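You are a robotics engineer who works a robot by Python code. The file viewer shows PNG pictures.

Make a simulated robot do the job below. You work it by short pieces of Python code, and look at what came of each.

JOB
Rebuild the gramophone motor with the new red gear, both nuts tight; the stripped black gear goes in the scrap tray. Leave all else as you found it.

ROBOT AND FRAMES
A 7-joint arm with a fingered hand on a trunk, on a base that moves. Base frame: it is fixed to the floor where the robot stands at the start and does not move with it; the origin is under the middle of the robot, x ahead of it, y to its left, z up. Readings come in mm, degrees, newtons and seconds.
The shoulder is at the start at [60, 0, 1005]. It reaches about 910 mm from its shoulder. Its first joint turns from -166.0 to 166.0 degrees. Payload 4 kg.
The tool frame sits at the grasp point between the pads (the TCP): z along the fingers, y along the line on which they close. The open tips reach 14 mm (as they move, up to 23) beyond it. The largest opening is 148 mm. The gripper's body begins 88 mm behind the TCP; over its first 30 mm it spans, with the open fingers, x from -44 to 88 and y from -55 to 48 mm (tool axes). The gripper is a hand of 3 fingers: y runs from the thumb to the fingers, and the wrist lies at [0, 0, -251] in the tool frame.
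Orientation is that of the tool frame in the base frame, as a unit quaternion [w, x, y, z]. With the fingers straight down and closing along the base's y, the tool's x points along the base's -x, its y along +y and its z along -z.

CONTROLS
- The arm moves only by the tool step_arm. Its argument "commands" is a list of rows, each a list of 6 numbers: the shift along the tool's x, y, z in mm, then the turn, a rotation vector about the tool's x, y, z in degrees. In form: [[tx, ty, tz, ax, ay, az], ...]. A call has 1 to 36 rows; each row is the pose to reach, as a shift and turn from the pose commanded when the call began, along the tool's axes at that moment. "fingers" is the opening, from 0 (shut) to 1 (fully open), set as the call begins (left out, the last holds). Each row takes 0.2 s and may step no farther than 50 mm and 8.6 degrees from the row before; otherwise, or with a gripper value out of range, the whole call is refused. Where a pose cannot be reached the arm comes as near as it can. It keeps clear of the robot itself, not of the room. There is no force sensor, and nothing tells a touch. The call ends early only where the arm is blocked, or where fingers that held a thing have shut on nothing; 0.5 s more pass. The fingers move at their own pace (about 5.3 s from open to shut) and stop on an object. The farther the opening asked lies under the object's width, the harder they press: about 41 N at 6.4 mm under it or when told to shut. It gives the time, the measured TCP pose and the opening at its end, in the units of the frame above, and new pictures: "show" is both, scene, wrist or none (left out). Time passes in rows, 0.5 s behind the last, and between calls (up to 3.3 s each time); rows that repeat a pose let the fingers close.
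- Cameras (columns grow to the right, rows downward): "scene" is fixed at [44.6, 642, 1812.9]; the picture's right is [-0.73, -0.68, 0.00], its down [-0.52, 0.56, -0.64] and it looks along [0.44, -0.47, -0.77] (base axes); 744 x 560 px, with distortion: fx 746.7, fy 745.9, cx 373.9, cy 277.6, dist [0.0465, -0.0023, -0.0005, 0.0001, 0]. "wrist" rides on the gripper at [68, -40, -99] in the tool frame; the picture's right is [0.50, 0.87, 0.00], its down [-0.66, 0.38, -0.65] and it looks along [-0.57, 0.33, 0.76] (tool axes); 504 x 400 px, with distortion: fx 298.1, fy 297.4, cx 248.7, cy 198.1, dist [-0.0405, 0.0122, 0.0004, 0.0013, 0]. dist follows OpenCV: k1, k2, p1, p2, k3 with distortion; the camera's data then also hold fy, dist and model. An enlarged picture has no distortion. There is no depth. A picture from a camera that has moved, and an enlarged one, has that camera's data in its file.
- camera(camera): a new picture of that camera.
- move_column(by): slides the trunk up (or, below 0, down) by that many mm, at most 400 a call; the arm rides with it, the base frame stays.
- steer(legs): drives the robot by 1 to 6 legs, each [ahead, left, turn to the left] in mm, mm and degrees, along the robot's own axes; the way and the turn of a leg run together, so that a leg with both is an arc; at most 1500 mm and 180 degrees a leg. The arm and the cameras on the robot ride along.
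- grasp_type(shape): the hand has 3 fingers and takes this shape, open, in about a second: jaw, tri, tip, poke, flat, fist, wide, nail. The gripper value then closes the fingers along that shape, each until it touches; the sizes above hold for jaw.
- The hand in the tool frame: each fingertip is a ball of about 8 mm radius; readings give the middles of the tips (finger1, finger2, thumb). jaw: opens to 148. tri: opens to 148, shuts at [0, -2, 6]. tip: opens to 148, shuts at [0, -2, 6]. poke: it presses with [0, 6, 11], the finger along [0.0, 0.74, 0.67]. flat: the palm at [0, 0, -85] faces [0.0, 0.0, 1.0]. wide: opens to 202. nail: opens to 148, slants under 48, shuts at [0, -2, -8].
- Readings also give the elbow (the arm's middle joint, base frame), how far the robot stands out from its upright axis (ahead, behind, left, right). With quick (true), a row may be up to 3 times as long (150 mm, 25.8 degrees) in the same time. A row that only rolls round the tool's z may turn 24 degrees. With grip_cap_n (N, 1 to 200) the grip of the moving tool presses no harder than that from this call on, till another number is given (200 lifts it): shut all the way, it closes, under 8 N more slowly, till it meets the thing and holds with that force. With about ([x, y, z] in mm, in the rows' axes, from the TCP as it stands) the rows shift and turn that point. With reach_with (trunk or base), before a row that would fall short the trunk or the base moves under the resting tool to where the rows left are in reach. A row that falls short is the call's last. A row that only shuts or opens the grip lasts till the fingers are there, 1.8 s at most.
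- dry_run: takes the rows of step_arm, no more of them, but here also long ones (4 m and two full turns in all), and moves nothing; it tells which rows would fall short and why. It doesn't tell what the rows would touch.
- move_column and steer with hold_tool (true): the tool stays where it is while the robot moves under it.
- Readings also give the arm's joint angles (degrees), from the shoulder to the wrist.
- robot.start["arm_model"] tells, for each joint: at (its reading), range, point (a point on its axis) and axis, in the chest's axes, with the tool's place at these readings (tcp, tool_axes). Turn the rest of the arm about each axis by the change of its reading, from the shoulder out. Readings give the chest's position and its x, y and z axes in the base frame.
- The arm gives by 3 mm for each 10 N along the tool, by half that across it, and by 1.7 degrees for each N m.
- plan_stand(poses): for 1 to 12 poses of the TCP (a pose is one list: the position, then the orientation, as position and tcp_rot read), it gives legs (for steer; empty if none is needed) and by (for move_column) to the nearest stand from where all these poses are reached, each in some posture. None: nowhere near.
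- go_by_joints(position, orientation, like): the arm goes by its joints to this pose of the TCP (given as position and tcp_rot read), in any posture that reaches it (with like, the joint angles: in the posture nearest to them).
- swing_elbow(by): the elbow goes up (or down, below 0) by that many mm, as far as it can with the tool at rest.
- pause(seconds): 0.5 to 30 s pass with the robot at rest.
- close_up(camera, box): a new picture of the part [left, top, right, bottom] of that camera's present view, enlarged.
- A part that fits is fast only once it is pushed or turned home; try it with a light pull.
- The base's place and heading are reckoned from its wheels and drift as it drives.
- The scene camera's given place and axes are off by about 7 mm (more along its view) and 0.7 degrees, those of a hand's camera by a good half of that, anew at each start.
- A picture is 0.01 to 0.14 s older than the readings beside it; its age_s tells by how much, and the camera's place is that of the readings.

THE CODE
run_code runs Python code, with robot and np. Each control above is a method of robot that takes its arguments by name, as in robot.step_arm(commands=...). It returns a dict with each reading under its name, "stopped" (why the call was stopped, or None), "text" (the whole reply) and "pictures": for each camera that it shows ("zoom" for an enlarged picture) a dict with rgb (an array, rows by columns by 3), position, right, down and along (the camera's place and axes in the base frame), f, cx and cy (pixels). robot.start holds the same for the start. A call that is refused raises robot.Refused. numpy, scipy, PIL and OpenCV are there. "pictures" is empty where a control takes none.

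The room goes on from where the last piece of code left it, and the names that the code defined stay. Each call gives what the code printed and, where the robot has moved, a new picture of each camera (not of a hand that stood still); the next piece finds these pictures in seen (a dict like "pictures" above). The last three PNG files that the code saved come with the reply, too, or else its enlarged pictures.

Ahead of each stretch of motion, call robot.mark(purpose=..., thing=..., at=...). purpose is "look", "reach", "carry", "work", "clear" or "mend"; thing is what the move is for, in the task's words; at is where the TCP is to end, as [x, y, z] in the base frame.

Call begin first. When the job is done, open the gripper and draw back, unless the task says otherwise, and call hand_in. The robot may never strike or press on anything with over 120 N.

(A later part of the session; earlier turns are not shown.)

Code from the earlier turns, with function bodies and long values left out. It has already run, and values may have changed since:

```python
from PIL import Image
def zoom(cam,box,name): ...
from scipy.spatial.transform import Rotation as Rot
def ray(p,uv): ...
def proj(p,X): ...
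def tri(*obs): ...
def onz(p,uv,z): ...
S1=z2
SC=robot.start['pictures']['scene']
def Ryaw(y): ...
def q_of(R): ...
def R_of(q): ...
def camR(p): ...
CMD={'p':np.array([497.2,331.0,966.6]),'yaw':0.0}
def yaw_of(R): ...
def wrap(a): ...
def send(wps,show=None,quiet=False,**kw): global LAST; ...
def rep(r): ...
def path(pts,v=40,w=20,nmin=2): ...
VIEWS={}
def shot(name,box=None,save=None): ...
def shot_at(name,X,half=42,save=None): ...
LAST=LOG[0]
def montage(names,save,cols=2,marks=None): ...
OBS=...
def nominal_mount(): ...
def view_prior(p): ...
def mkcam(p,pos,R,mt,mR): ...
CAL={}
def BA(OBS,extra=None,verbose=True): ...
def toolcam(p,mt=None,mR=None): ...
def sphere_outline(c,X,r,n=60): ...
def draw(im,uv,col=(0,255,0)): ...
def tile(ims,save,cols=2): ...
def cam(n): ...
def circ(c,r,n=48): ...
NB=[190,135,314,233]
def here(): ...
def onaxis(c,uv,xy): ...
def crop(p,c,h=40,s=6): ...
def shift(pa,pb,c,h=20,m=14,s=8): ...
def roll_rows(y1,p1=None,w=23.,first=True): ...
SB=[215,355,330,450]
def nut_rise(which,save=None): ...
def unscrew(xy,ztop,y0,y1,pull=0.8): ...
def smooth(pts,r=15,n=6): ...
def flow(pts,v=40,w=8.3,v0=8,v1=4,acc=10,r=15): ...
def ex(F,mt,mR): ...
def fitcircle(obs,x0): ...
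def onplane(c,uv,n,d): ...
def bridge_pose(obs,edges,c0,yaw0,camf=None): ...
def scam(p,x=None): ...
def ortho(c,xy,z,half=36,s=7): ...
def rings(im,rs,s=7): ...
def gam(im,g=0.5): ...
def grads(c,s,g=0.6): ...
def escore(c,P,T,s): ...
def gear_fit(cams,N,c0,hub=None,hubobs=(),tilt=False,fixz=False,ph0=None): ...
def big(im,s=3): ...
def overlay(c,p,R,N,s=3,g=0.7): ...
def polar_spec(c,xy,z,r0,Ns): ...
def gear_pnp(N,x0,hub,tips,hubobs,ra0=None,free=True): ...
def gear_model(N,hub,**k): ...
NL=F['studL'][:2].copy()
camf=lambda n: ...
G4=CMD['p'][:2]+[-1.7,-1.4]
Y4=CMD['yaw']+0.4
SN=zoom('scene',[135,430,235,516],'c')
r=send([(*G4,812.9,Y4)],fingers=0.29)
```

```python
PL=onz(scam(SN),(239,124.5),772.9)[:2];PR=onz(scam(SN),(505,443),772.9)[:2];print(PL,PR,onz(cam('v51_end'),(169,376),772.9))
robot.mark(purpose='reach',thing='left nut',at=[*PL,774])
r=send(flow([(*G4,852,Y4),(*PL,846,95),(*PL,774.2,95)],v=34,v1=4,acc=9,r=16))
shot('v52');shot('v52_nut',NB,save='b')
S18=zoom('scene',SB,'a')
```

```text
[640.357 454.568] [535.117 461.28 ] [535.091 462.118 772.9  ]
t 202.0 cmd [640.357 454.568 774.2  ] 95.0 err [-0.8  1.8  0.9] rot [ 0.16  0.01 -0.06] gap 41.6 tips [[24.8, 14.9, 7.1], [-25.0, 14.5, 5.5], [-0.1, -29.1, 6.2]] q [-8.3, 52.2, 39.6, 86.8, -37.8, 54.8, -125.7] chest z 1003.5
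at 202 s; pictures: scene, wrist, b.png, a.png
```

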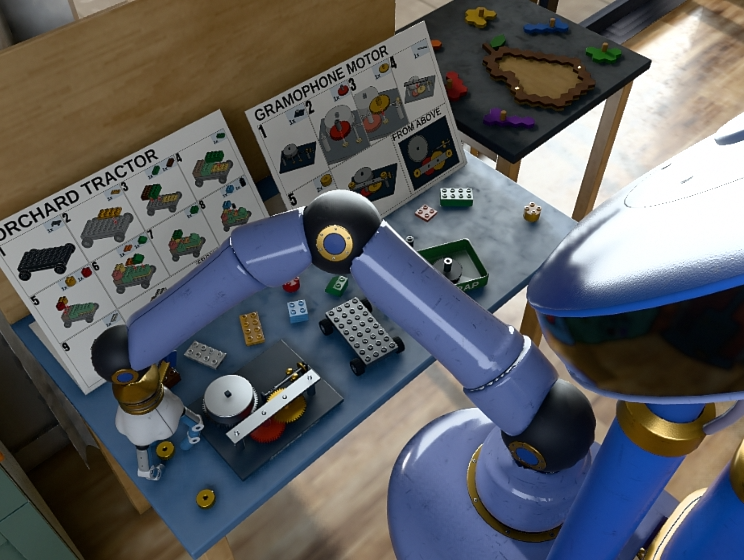

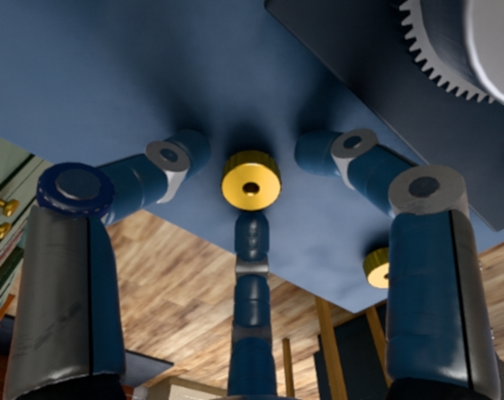

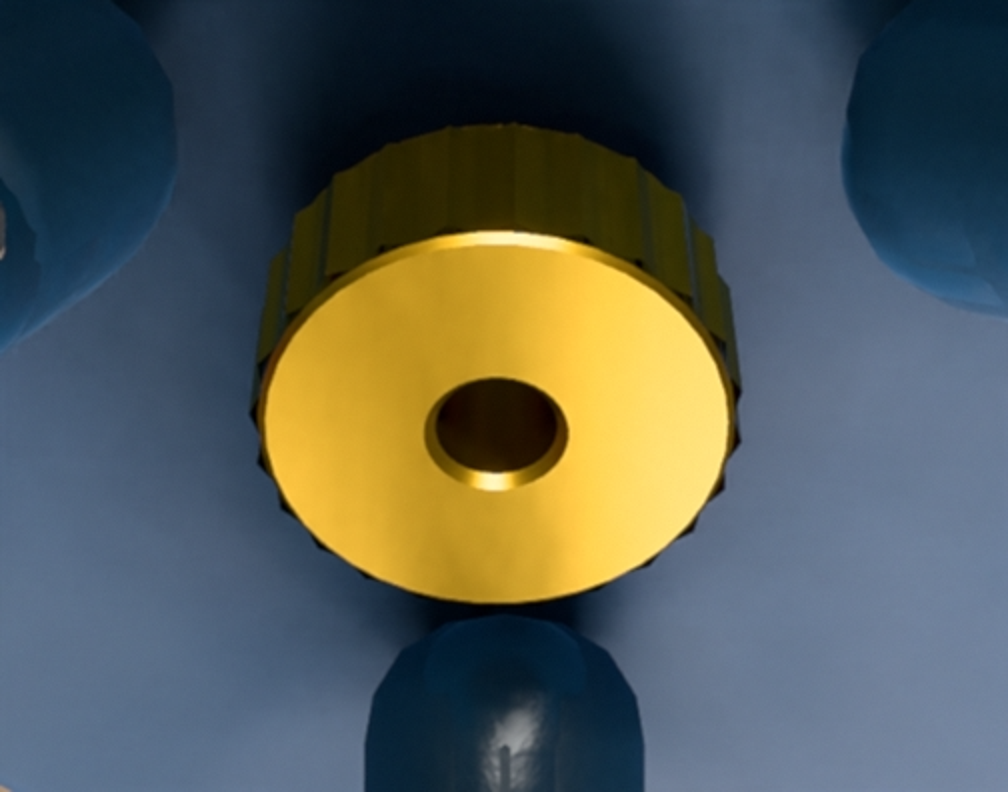

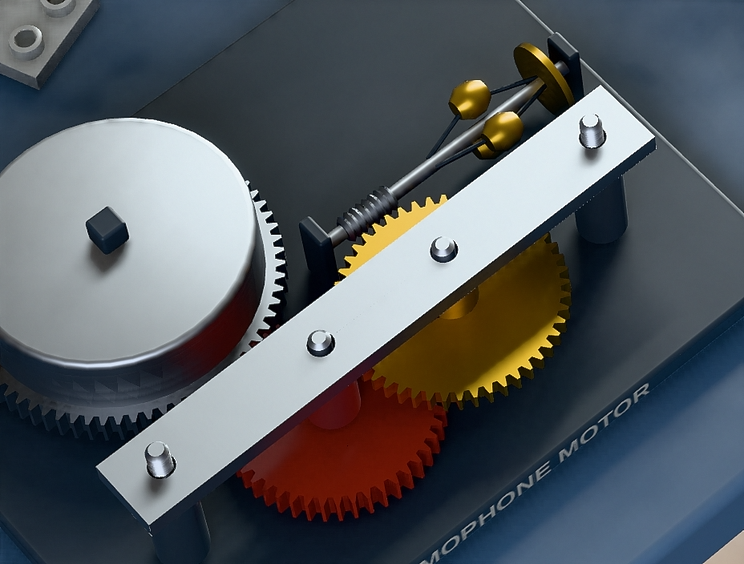

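```python
r=send([here()],fingers=0.0,grip_cap_n=14)
shot('v53_nut',NB)
robot.mark(purpose='carry',thing='left nut',at=[*NL,833])
r=send(flow([(*PL,852,95),(*NL,853,95),(*NL,840.5,95)],v=28,v0=6,v1=3,acc=8,r=12))
shot('v54');shot('v54_nut',NB);shot_at('v54_pinL',CAL['F']['pinL']);shot_at('v54_pinR',CAL['F']['pinR'])
montage(['v53_nut','v54_nut','v54_pinL','v54_pinR'],'b')
S19=zoom('scene',SB,'a')
Image.fromarray(crop(S19,(146,415),80,6)).save('c.png')
```

```text
t 203.5 cmd [640.357 454.568 774.2  ] 95.0 err [-0.8  1.7  0.4] rot [ 0.16  0.01 -0.06] gap 21.2 tips [[16.2, 8.6, 5.6], [-15.6, 9.8, 4.8], [0.0, -16.7, 6.4]] q [-8.3, 52.2, 39.6, 86.9, -37.8, 54.7, -125.7] chest z 1003.5
t 206.2 cmd [560.389 374.483 840.5  ] 95.0 err [0.8 0.  1.3] rot [-0.08  0.08  0.11] gap 20.3 tips [[14.3, 8.7, 4.6], [-15.6, 9.8, 4.8], [0.0, -16.7, 6.4]] q [6.9, 31.5, 47.2, 112.0, -30.1, 49.6, -128.5] chest z 1003.5
at 206 s; pictures: scene, wrist, b.png, a.png, c.png
```

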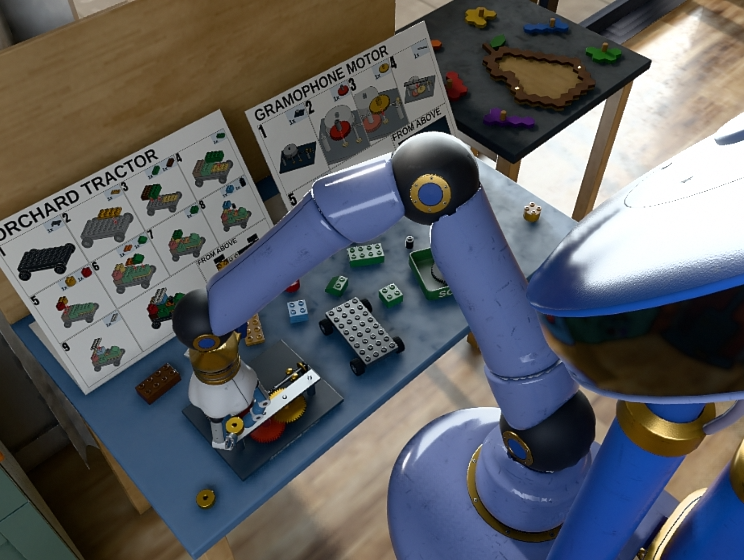

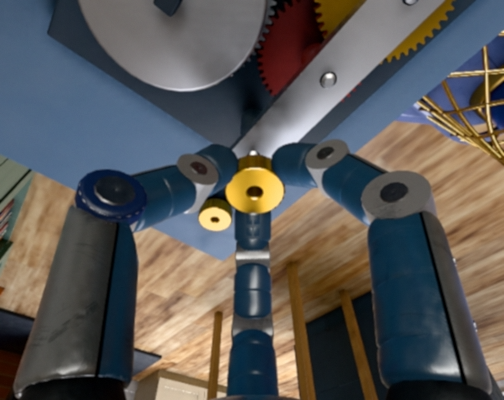

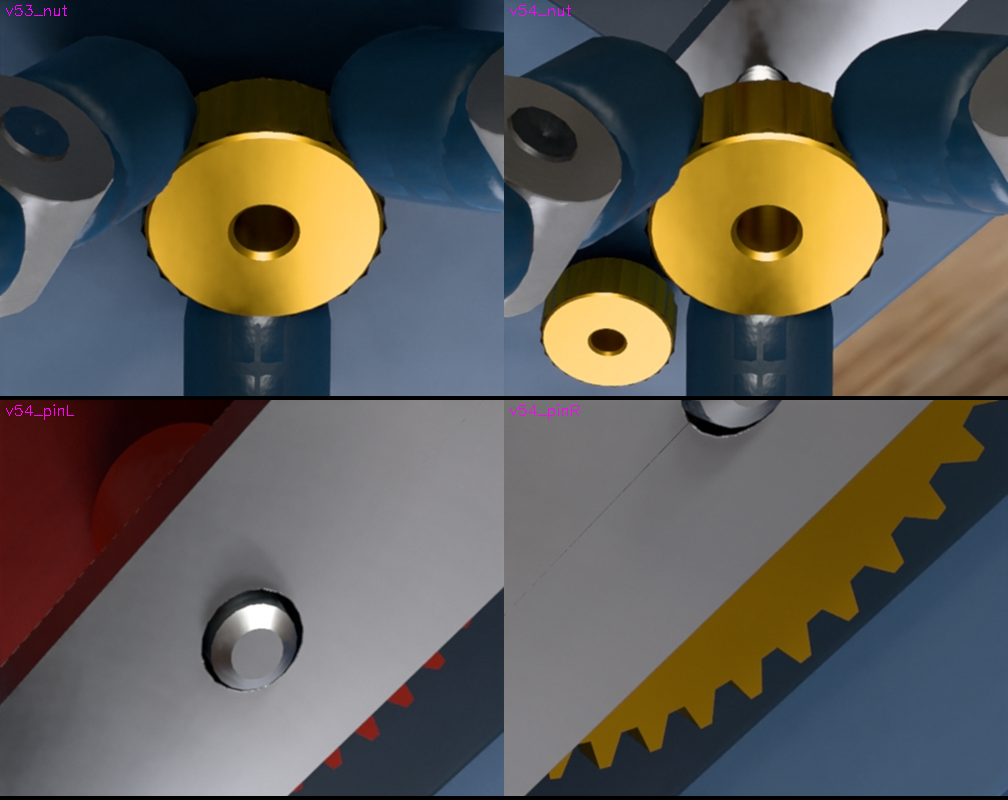

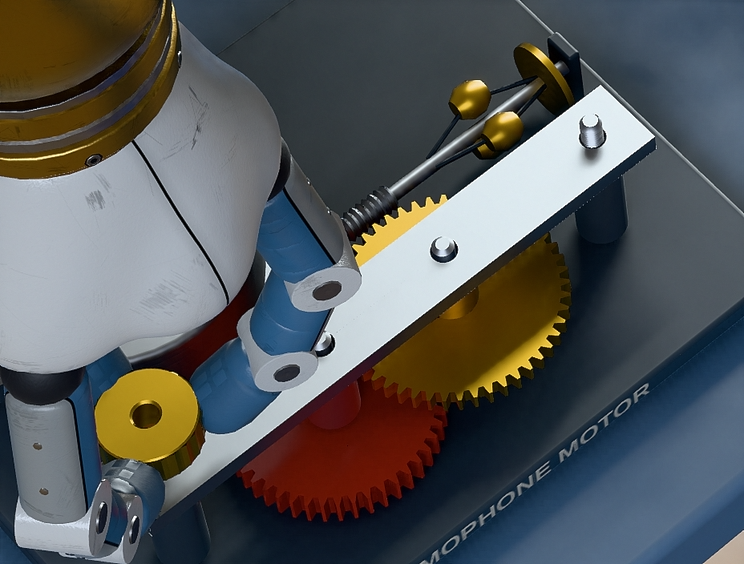

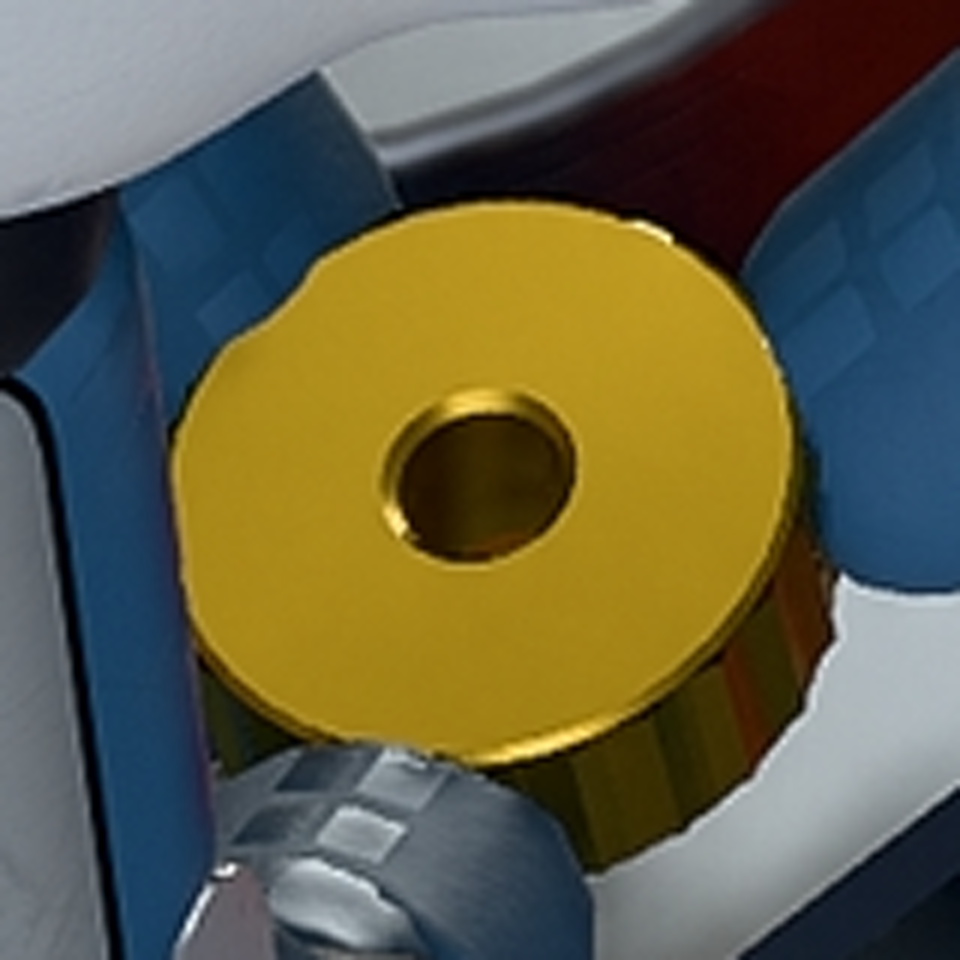

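```python
OBS['v54_pinL']={'pinL':(257.3,254.5)}
F=BA(OBS,ex,False);print(CAL['P']['v54'][0]-CMD['p'],F['studL'],F['nutL'],F['studR'])
hs=np.array([66,335])+(np.array([479,479])+0.5)/6-0.5
print(tri((cam('v54_nut'),(262.5,233)),(scam(S19),hs)))
print('orig',onz(scam(S1),(np.array([269,241])+0.5)/4-0.5+[85,375],F['nutL'][2]))
print('stud base px',proj(cam('v54_nut'),[*NL,812.8]),'tool',onaxis(toolcam(VIEWS['v54_nut']),(262.5,233),(0,0)))
print('park R',onz(cam('v54_nut'),(103.5,342.5),772.9))
```

```text
[ 0.384 -0.004  0.298] [560.364 374.491 820.657] [560.403 374.498 827.587] [551.533 234.958 820.665]
(array([559.49 , 374.965, 839.851]), [0.1, 0.1])
orig [560.592 374.372 827.587]
stud base px [255.765  89.142] tool [ 0.433  0.71  -0.386]
park R [534.886 461.185 772.9  ]
at 206 s; pictures: none, as the robot has not moved
```

```python
Q=CMD['p'][:2]+[0.95,-0.5]
r=send([(*Q,z,95) for z in (839.3,837.8,836,834.3,832.7,831.3)])
shot('v55');shot('v55_nut',NB,save='b')
h=nut_rise('L','a')
```

```text
t 207.5 cmd [561.339 373.983 831.3  ] 95.0 err [1.4 0.4 1.3] rot [ 0.08  0.08 -0.06] gap 20.3 tips [[14.3, 8.7, 4.6], [-15.6, 9.8, 4.8], [0.0, -16.7, 6.4]] q [6.3, 32.4, 46.4, 112.4, -31.1, 48.5, -127.9] chest z 1003.6
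nut L rise 4.04 side px [ 0.06 -0.02] match 0.953
at 208 s; pictures: scene, wrist, b.png, a.png
```

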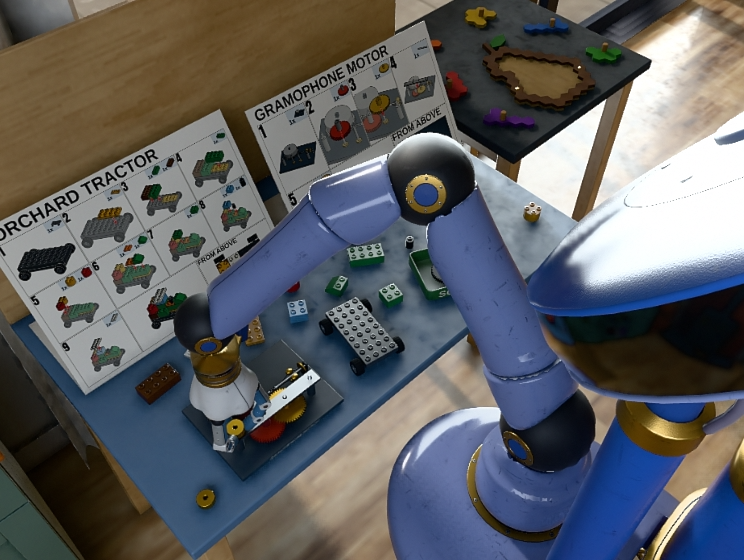

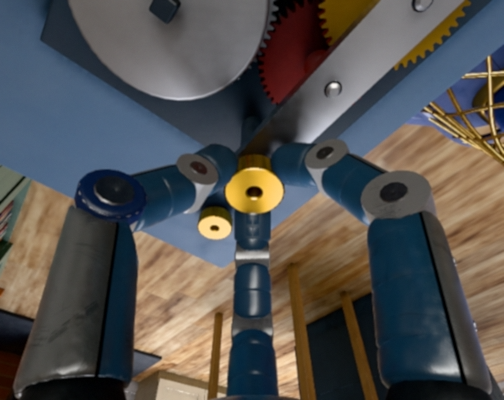

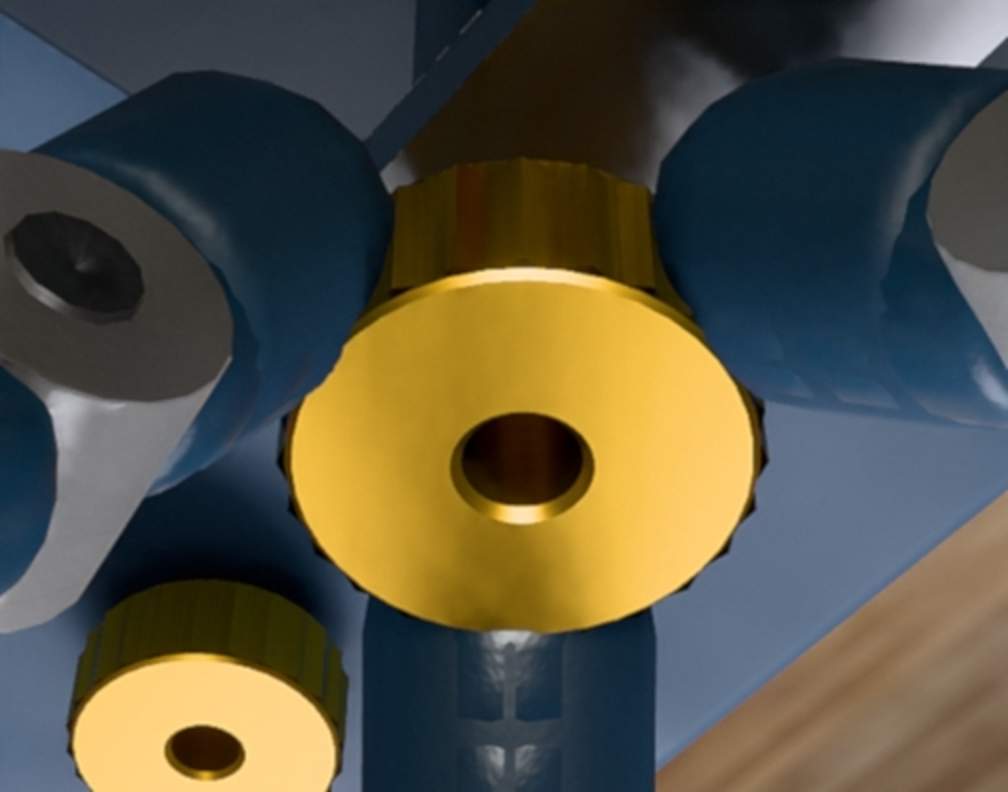

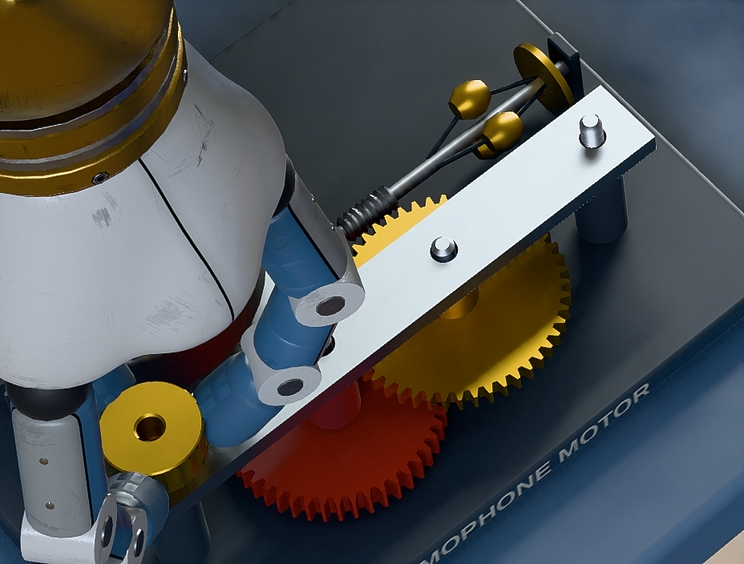

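```python
NL=np.array([560.45,374.5])
def first_stroke(xy,y1,z0,z1):
    y0=CMD['yaw'];off=CMD['p'][:2]-xy;rows=[]
    for w in path([(*xy,z1,y1)],w=15):
        a=np.radians(w[3]-y0);f=(w[3]-y0)/(y1-y0);o=0.75*np.array([off[0]*np.cos(a)-off[1]*np.sin(a),off[0]*np.sin(a)+off[1]*np.cos(a)])
        rows.append((*(xy+o),z0+(z1-z0)*f,w[3]))
    return send(rows,quick=True)
robot.mark(purpose='work',thing='screw on the left nut',at=[*NL,828.5])
r=first_stroke(NL,-228,830.6,829.7)
shot('v56');shot('v56_nut',NB,save='b')
r=send([here()]+roll_rows(95,(*NL,827.7+3.1+1.2),first=False),fingers=0.235)
h=nut_rise('L','a')
```

```text
t 212.7 cmd [561.215 374.592 829.7  ] -228.0 err [-0.   1.   2.8] rot [-0.05 -0.1   0.1 ] gap 21.4 tips [[14.3, 8.7, 4.6], [-16.1, 8.8, 4.8], [0.2, -16.1, 5.6]] q [-53.8, 27.3, -28.0, 112.4, 17.7, 44.5, 153.7] chest z 1003.5
t 217.4 cmd [560.45 374.5  832.  ] 95.0 err [1.4 1.4 0.9] rot [-0.24 -0.09  0.19] gap 34.6 tips [[21.9, 12.5, 6.0], [-22.0, 13.0, 6.2], [0.1, -25.2, 5.5]] q [6.1, 32.4, 46.6, 112.5, -31.6, 48.6, -127.3] chest z 1003.5
nut L rise 3.16 side px [ 0.06 -0.02] match 0.95
at 217 s; pictures: scene, wrist, b.png, a.png
```

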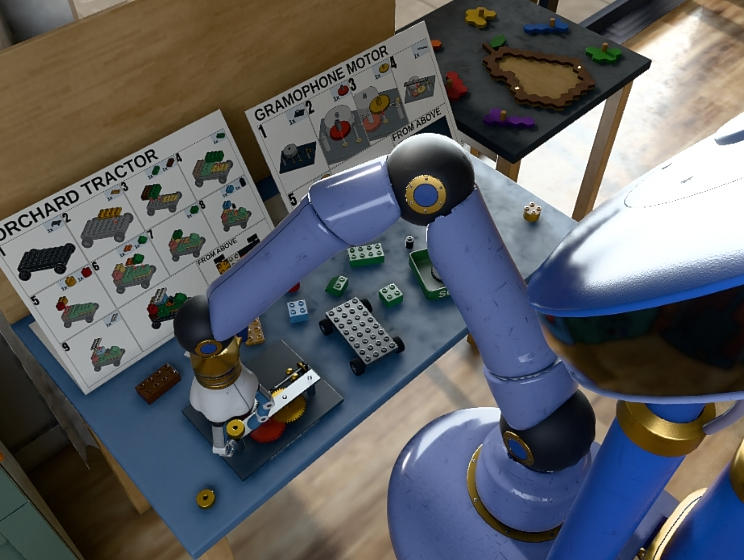

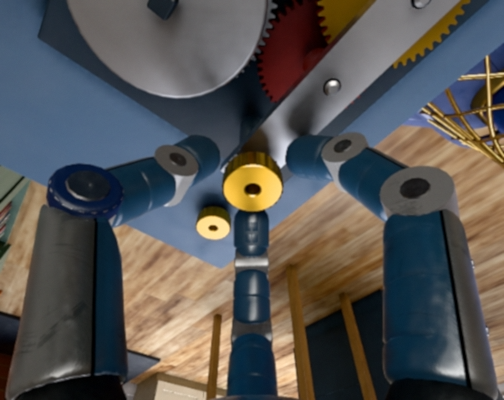

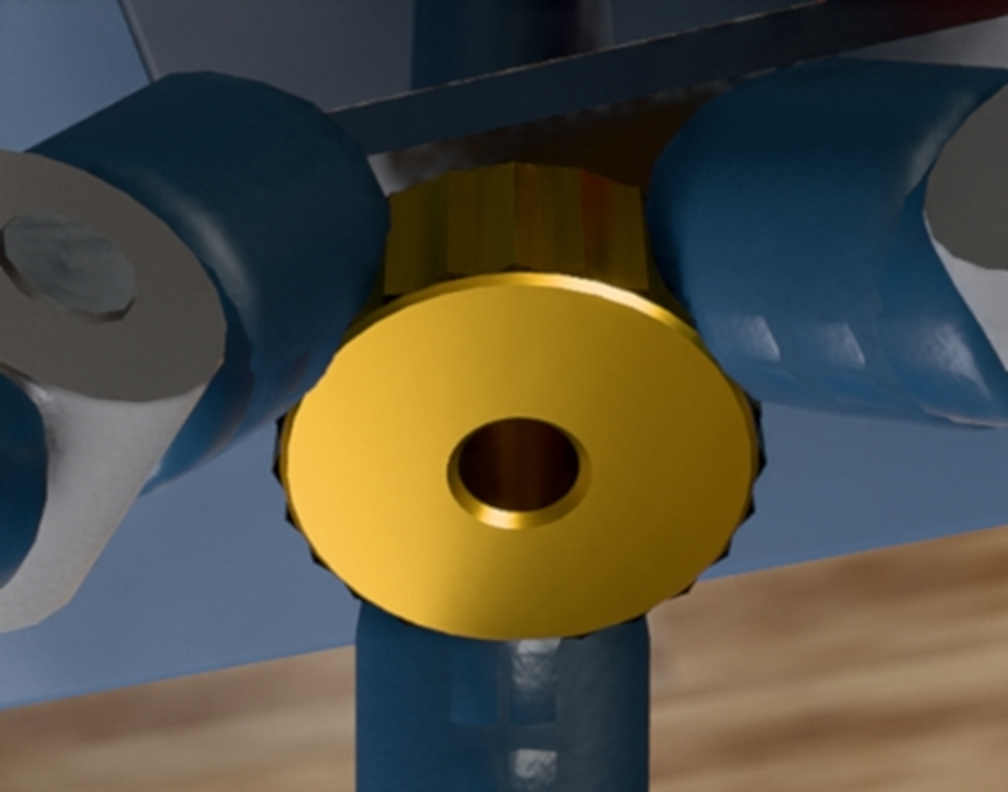

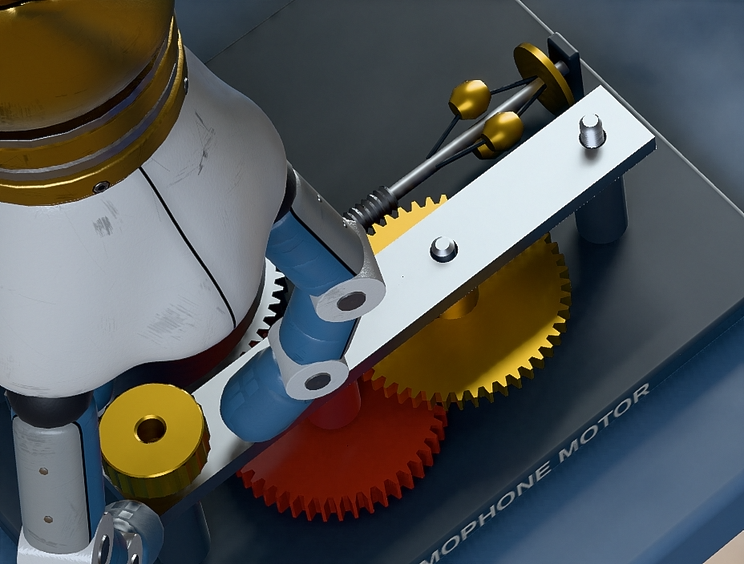

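```python
def screw(xy,which,y0,y1,h):
    send([here()],fingers=0.0,quiet=True)
    h2=h-(y0-y1)/360
    send(roll_rows(y1,(*xy,CMD['p'][2]-1.0),first=True))
    if LAST['stopped']: return None
    send([here()]+roll_rows(y0,(*xy,827.7+h2+1.2),first=False),fingers=0.235)
    m=nut_rise(which,'a');print('expected',round(h2,2));return m
hL=h
for i in range(3):
    m=screw(NL,'L',95,-228,hL)
    if m is None or abs(m-(hL-323/360))>0.3: break
    hL=m
shot('v57');shot('v57_nut',NB,save='b')
```

```text
t 222.5 cmd [560.45 374.5  831.  ] -228.0 err [0.8 2.4 0.2] rot [0.2  0.16 0.1 ] gap 20.6 tips [[15.6, 9.0, 4.6], [-15.9, 9.0, 5.9], [0.3, -17.4, 5.5]] q [-53.4, 27.1, -27.5, 112.6, 17.7, 44.4, 153.6] chest z 1003.5
t 227.1 cmd [560.45  374.5   831.158] 95.0 err [0.3 2.6 0.3] rot [-0.16 -0.01  0.27] gap 35.4 tips [[21.8, 13.7, 5.5], [-22.4, 12.2, 5.5], [-0.3, -24.6, 5.6]] q [5.8, 32.5, 46.2, 112.5, -31.5, 48.4, -127.4] chest z 1003.5
nut L rise 2.2 side px [ 0.13 -0.04] match 0.956
expected 2.26
t 232.1 cmd [560.45  374.5   830.158] -228.0 err [-1.1  0.8  0. ] rot [ 0.1  -0.05  0.1 ] gap 22.1 tips [[15.7, 9.8, 4.7], [-15.5, 8.1, 5.1], [0.5, -17.9, 6.5]] q [-53.8, 27.1, -27.9, 112.9, 18.0, 44.2, 153.5] chest z 1003.5
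t 236.9 cmd [560.45  374.5   830.198] 95.0 err [-1.   0.5  0. ] rot [-0.16 -0.01  0.03] gap 34.2 tips [[21.2, 11.5, 6.2], [-21.6, 12.0, 5.5], [0.3, -24.5, 6.6]] q [5.8, 32.5, 46.1, 112.6, -31.5, 48.3, -127.3] chest z 1003.5
nut L rise 1.27 side px [-0.02  0.01] match 0.957
expected 1.3
t 241.9 cmd [560.45  374.5   829.198] -228.0 err [ 2.4  1.1 -0.5] rot [ 0.01 -0.26 -0.05] gap 18.7 tips [[18.7, 2.5, 4.4], [-18.2, 7.7, 5.9], [0.2, -15.9, 5.8]] q [-54.0, 27.5, -28.4, 112.6, 18.4, 44.0, 153.3] chest z 1003.3
t 246.5 cmd [560.45  374.5   829.272] 95.0 err [-0.2  1.2  0.6] rot [-0.   -0.    0.27] gap 36.0 tips [[21.8, 13.7, 5.7], [-21.0, 12.6, 6.6], [-0.8, -24.5, 5.9]] q [5.9, 32.7, 46.1, 112.6, -31.6, 48.1, -127.5] chest z 1005.5
nut L rise 0.37 side px [ 0.09 -0.02] match 0.962
expected 0.37
at 247 s; pictures: scene, wrist, a.png, b.png
```

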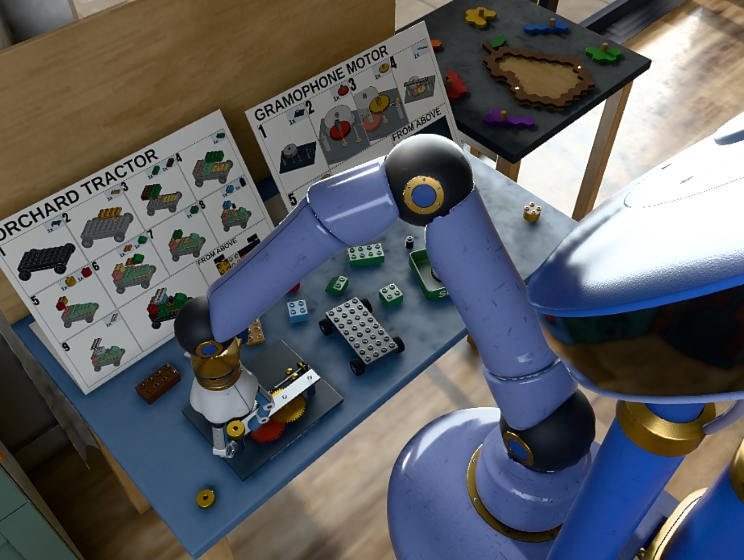

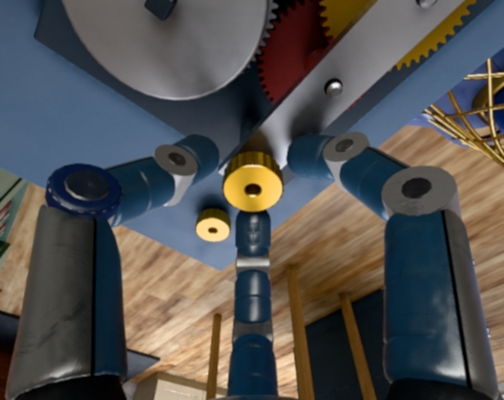

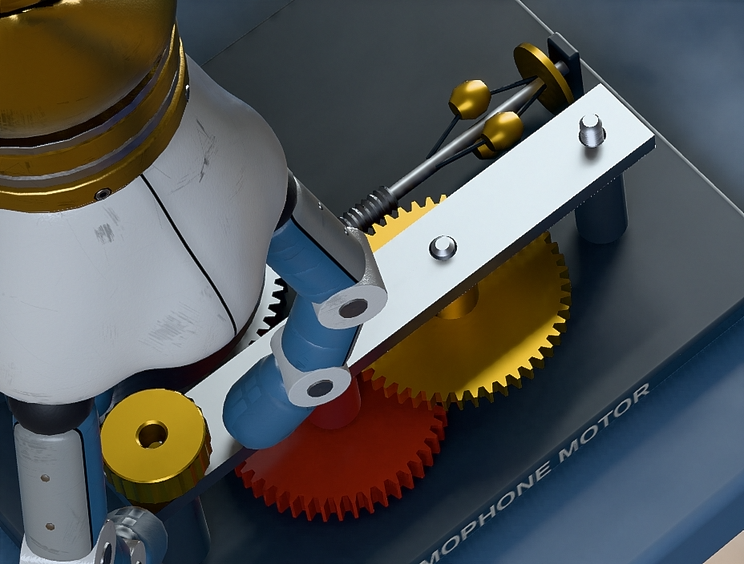

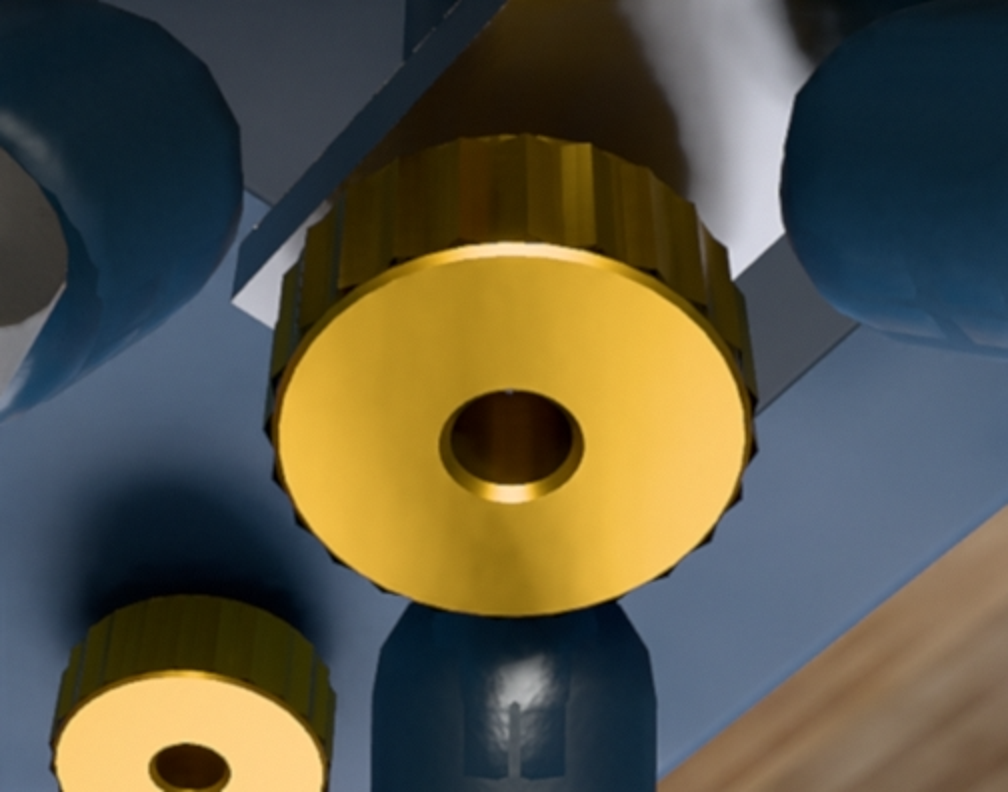

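```python
robot.mark(purpose='work',thing='tighten the left nut',at=[*NL,828.8])
send([here()],fingers=0.0,grip_cap_n=30)
shot('v58_nut',NB)
send(roll_rows(-25,(*NL,828.8),w=16))
shot('v59_nut',NB);nut_rise('L')
send(path([(*NL,828.8,-65)],w=7))
shot('v60_nut',NB);nut_rise('L','a')
montage(['v58_nut','v59_nut','v60_nut'],'b',3)
```

```text
t 248.0 cmd [560.45  374.5   829.272] 95.0 err [ 0.2  1.5 -0.4] rot [-0.08 -0.08 -0.06] gap 22.2 tips [[14.1, 9.3, 5.2], [-15.3, 9.0, 5.2], [0.2, -16.9, 5.6]] q [5.8, 32.7, 46.0, 112.7, -31.6, 47.9, -127.2] chest z 1005.5
t 250.3 cmd [560.45 374.5  828.8 ] -25.0 err [-1.  -3.7  0.2] rot [-0.31  0.19 -0.18] gap 2.9 tips [[-12.6, 5.5, -7.2], [-9.4, -9.7, -0.7], [0.1, -6.9, 2.7]] q [-15.7, 25.8, 17.8, 113.0, -11.5, 43.3, -24.3] chest z 1004.3
nut L rise -7.62 side px [-11.49   3.33] match 0.356
t 252.1 cmd [560.45 374.5  828.8 ] -65.0 err [-1.2 -3.3  0.6] rot [-0.29  0.19 15.46] gap 0.0 tips [[-11.8, 3.5, -3.6], [-10.2, -12.1, 4.1], [0.1, 0.6, 3.9]] q [-20.2, 25.1, 12.2, 113.3, -7.9, 42.7, -3.1] chest z 1004.0
STOPPED clock: 252.1
position: [559.2, 371.2, 829.4]
tcp_rot: [0.0, 0.419, 0.908, -0.003]
finger_gap: 0.0
shape: jaw
fingertips: [[-11.8, 3.5, -3.6], [-10.2, -12.1, 4.1], [0.1, 0.6, 3.9]]
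joint angles: [-20.2, 25.1, 12.2, 113.3, -7.9, 42.7, -3.1]
elbow: [362.3, 229.1, 1294.1]
joints allow a turn about the tool's z of: [230.0, -210.0]
trunk travel left (down, up): [-439.0, 151.0]
robot x, y, heading: [140.1, 157.6, 0.2]
stands out: [478.0, 342.0, 326.0, 304.0]
chest position: [140.9, 158.5, 1004.0]
chest axes: [[1.0, 0.0023, -0.0001], [-0.0023, 1.0, 0.0003], [0.0001, -0.0003, 1.0]]
stopped in row 5: the held thing left the tool; the commanded pose is now the measured one
nut L rise -10.78 side px [-30.05   8.71] match 0.259
at 252 s; pictures: scene, wrist, a.png, b.png
```

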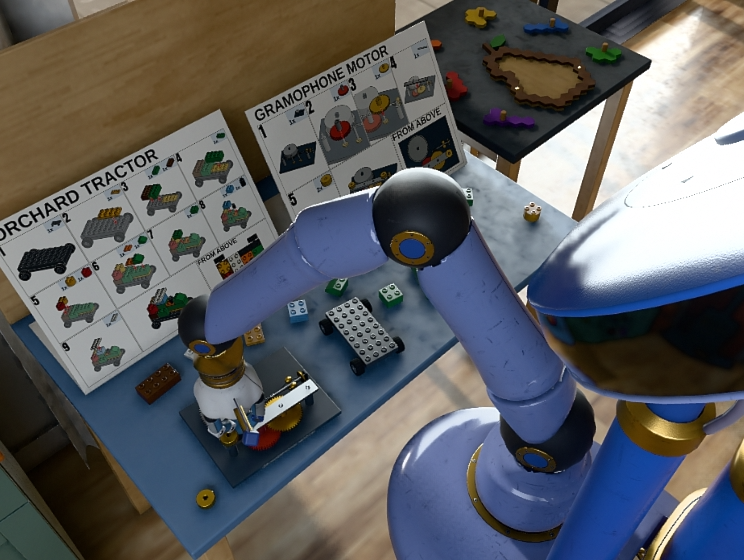

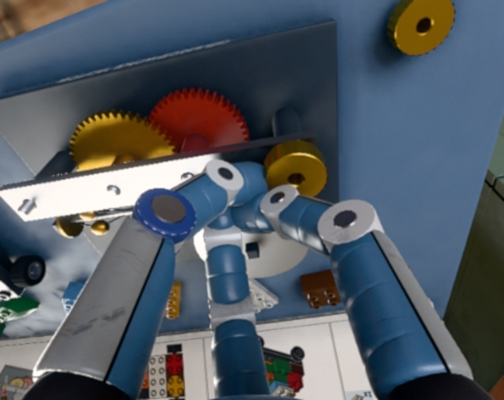

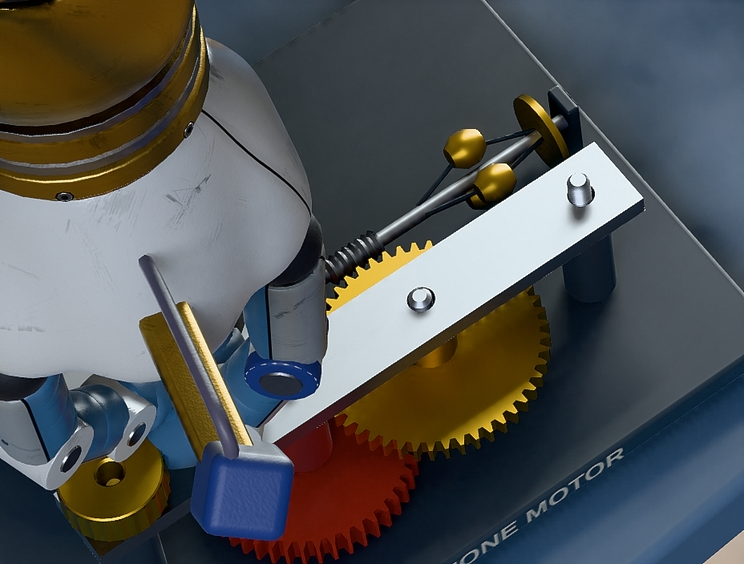

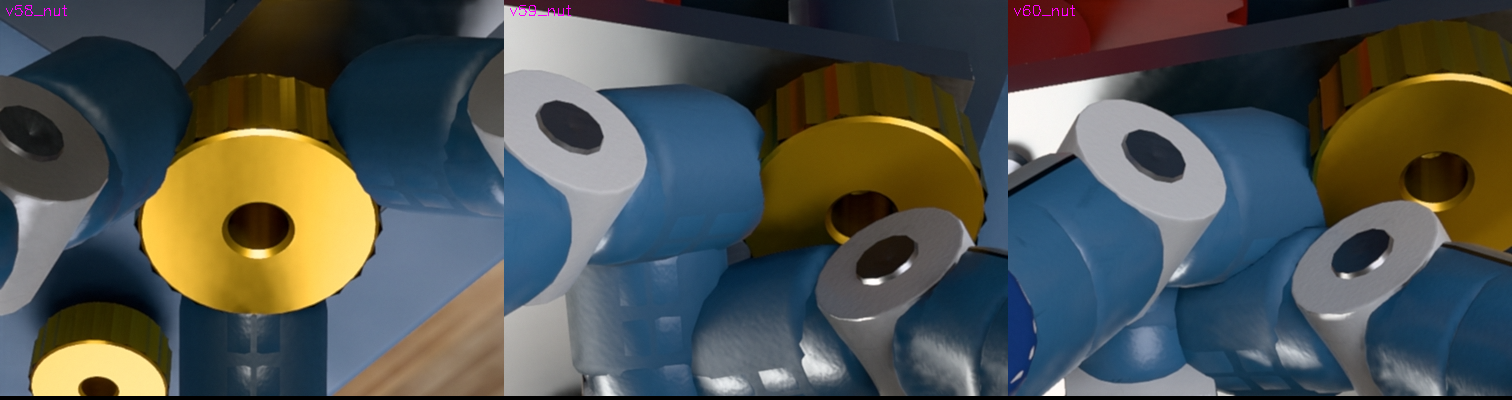

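```python
F0={k:v.copy() for k,v in CAL['F'].items()}
Rm=R_of(LAST['tcp_rot']);CMD['p']=np.array(LAST['position'])-CAL['off'];CMD['yaw']=yaw_of(Rm);print(CMD,CAL['off'])
S20=zoom('scene',SB,'a');S21=zoom('scene',[170,335,350,490],'b')
for k,uv in [('studR',(577,181)),('pinR',(420.5,295)),('nutL',(108.5,473))]: X=onz(scam(S20),uv,F0[k][2]);print(k,X,X-F0[k])
shot('v61');shot('v61_nut',[245,130,345,210]);shot('v61_pinR',[72,157,156,224]);shot('v61_studR',[0,175,84,242]);shot('v61_park',[380,0,464,67])
montage(['v61_nut','v61_pinR','v61_studR','v61_park'],'c')
```

```text
{'p': array([559.041, 370.588, 828.932]), 'yaw': np.float64(-49.542277816051886)} [0.159 0.612 0.468]
studR [540.643 250.03  820.665] [-10.89   15.072   0.   ]
pinR [547.661 298.718 815.682] [-7.04  13.949  0.   ]
nutL [560.296 388.367 827.587] [-0.107 13.869  0.   ]
at 252 s; pictures: a.png, b.png, c.png
```

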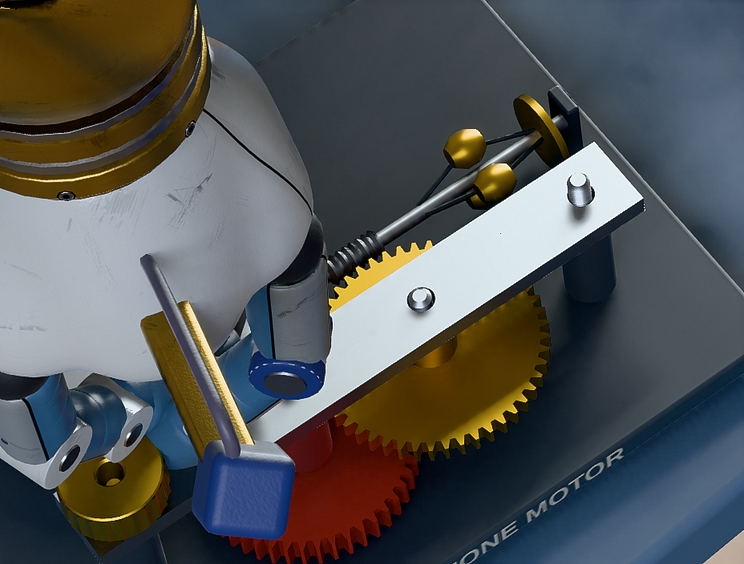

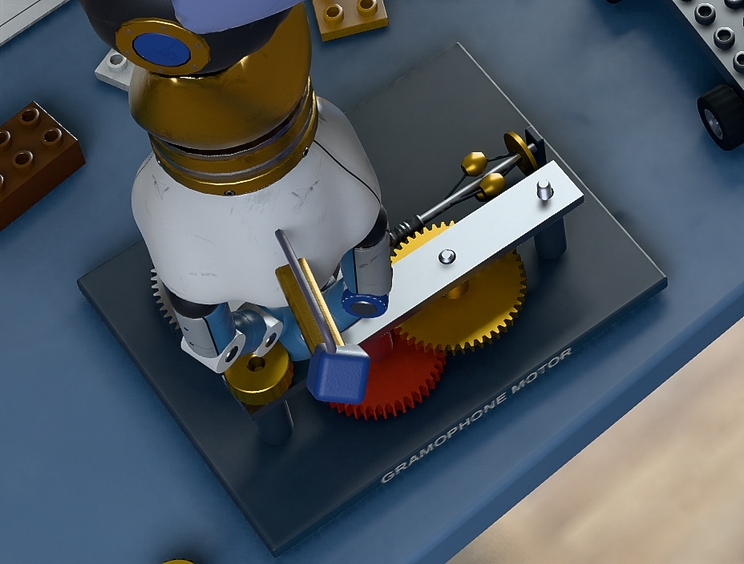

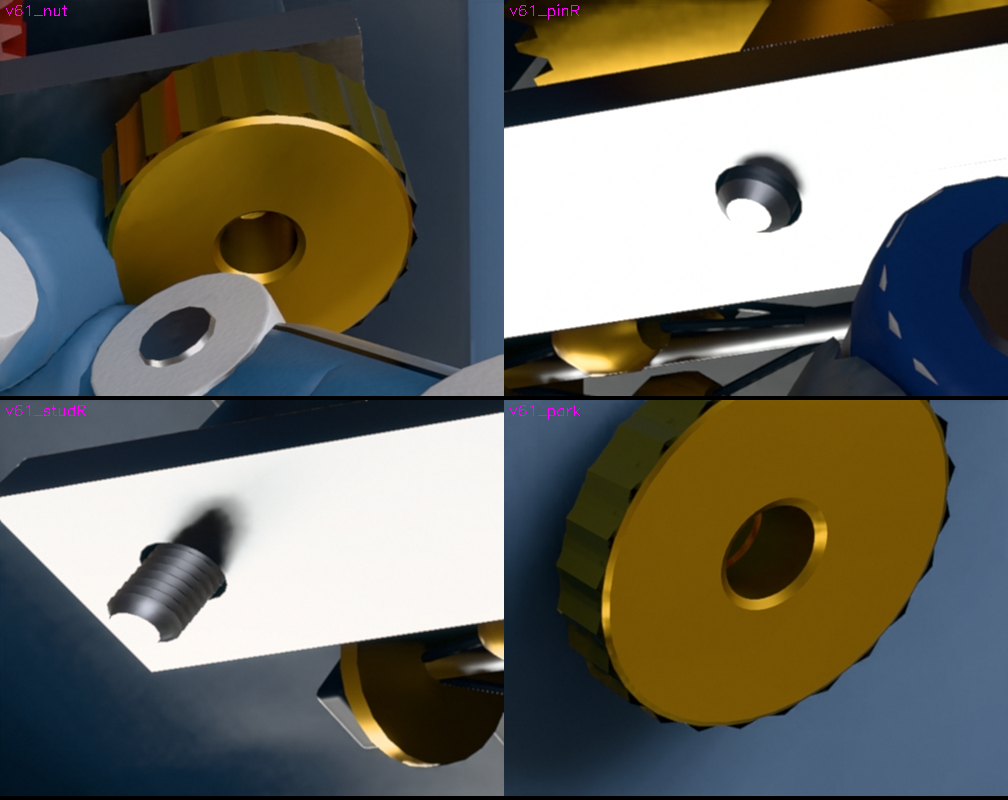

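```python
NL=np.array([560.3,388.4])
robot.mark(purpose='mend',thing='left nut',at=[*NL,850])
tilt=(Rm*Ryaw(CMD['yaw']).inv()).as_rotvec(degrees=True)-np.array([-0.06,0.03,0]);tilt[2]=0;print(tilt)
Rc=Rot.from_rotvec(0.6*tilt,degrees=True)*Ryaw(CMD['yaw']);rv=(Rc.inv()*Ryaw(CMD['yaw'])).as_rotvec(degrees=True)
rows=[list(Rc.inv().apply([0,-1.0*min(1,dz/8),dz]))+list(rv*dz/21) for dz in (3,8,14,19,21)]
r=robot.step_arm(commands=[[float(x) for x in w] for w in rows]);CMD['p']=CMD['p']+[0,-1,21];LAST=r;rep(r);print(r['stopped'])
if not r['stopped']:
    r=send(path([(*NL,850,-25)],v=8,w=6),fingers=0.25)
    shot('v62');shot_at('v62_nut',[*NL,827.6],half=50);shot_at('v62_pinR',[547.7,298.7,815.7]);shot_at('v62_pinL',[553.3,338.4,815.7]);shot_at('v62_park',[*PR,772.9])
    montage(['v62_nut','v62_pinR','v62_pinL','v62_park'],'c')
    S22=zoom('scene',SB,'a')
```

```text
[-0.252  0.114  0.   ]
t 253.9 cmd [559.041 369.588 849.932] -49.5 err [ 1.5 -0.2 -1.8] rot [-0.21  0.1   0.36] gap 0.0 tips [[-8.7, 6.0, -1.1], [-11.8, -8.1, 5.8], [-0.7, -2.0, 4.7]] q [-19.6, 22.8, 12.8, 112.4, -7.2, 45.7, -4.3] chest z 1003.9
None
t 255.4 cmd [560.3 388.4 850. ] -25.0 err [ 0.2 -1.6 -0.6] rot [-0.36 -0.04  0.18] gap 39.0 tips [[22.8, 14.1, 5.7], [-23.1, 13.2, 6.0], [-0.3, -26.8, 6.0]] q [-17.5, 24.7, 18.2, 110.1, -10.8, 47.0, -23.5] chest z 1003.9
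at 255 s; pictures: scene, wrist, c.png, a.png
```

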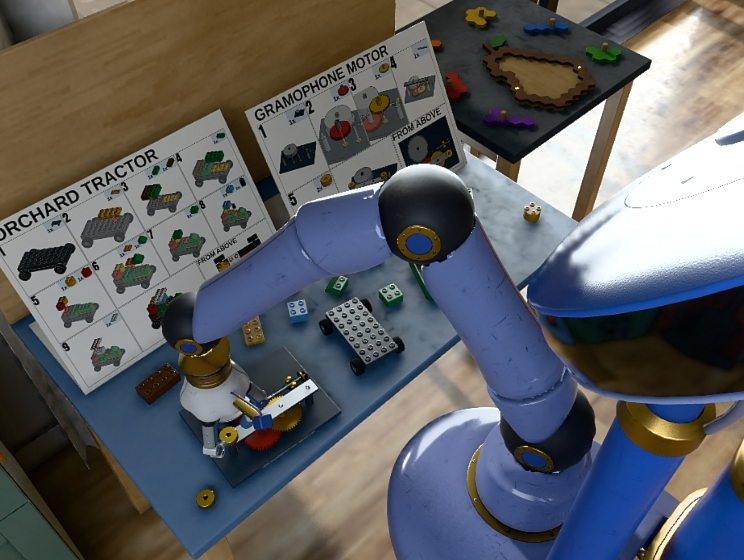

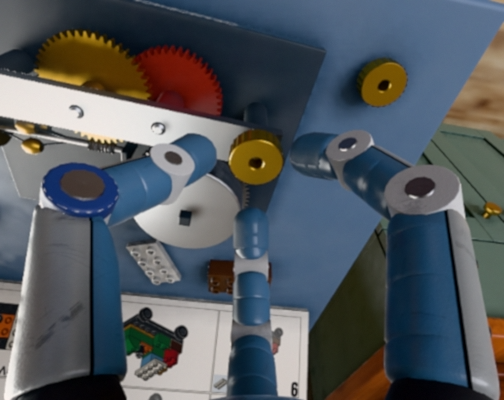

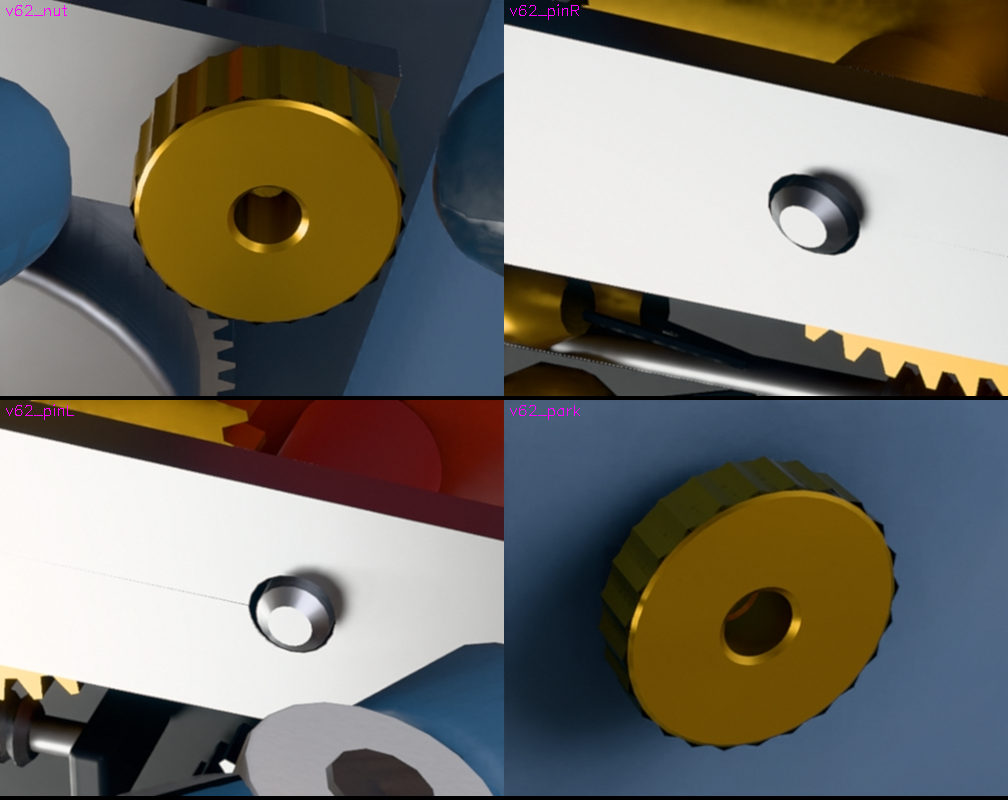

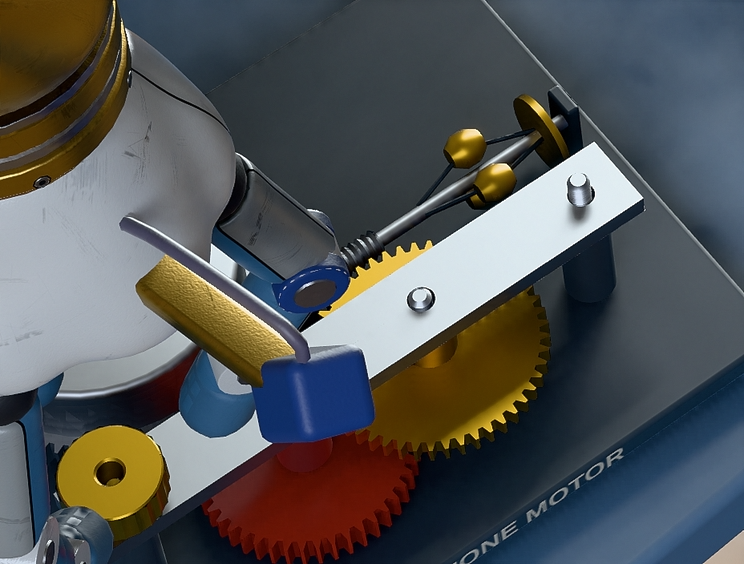

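```python
shot('v62_hole',[214,130,298,197])
ims=[crop(VIEWS['v62_hole'],(252,196),50,4),crop(VIEWS['v13_nutR'],(274,228),50,4),crop(VIEWS['v3_cFL'],(448,140),50,4),crop(S22,(108,473),25,8),crop(S1,(152,436),25,8),crop(S1,(589,106),25,8)]
tile([gam(i,0.7) for i in ims],'a',3)
d1=shift(S18,S22,(590,121),9,m=70);d2=shift(S18,S22,(443,244),9,m=60);print(d1,d2)
```

```text
(array([-12.25 ,  59.375]), 0.979) (array([-23.  ,  51.75]), 0.847)
at 255 s; pictures: a.png
```

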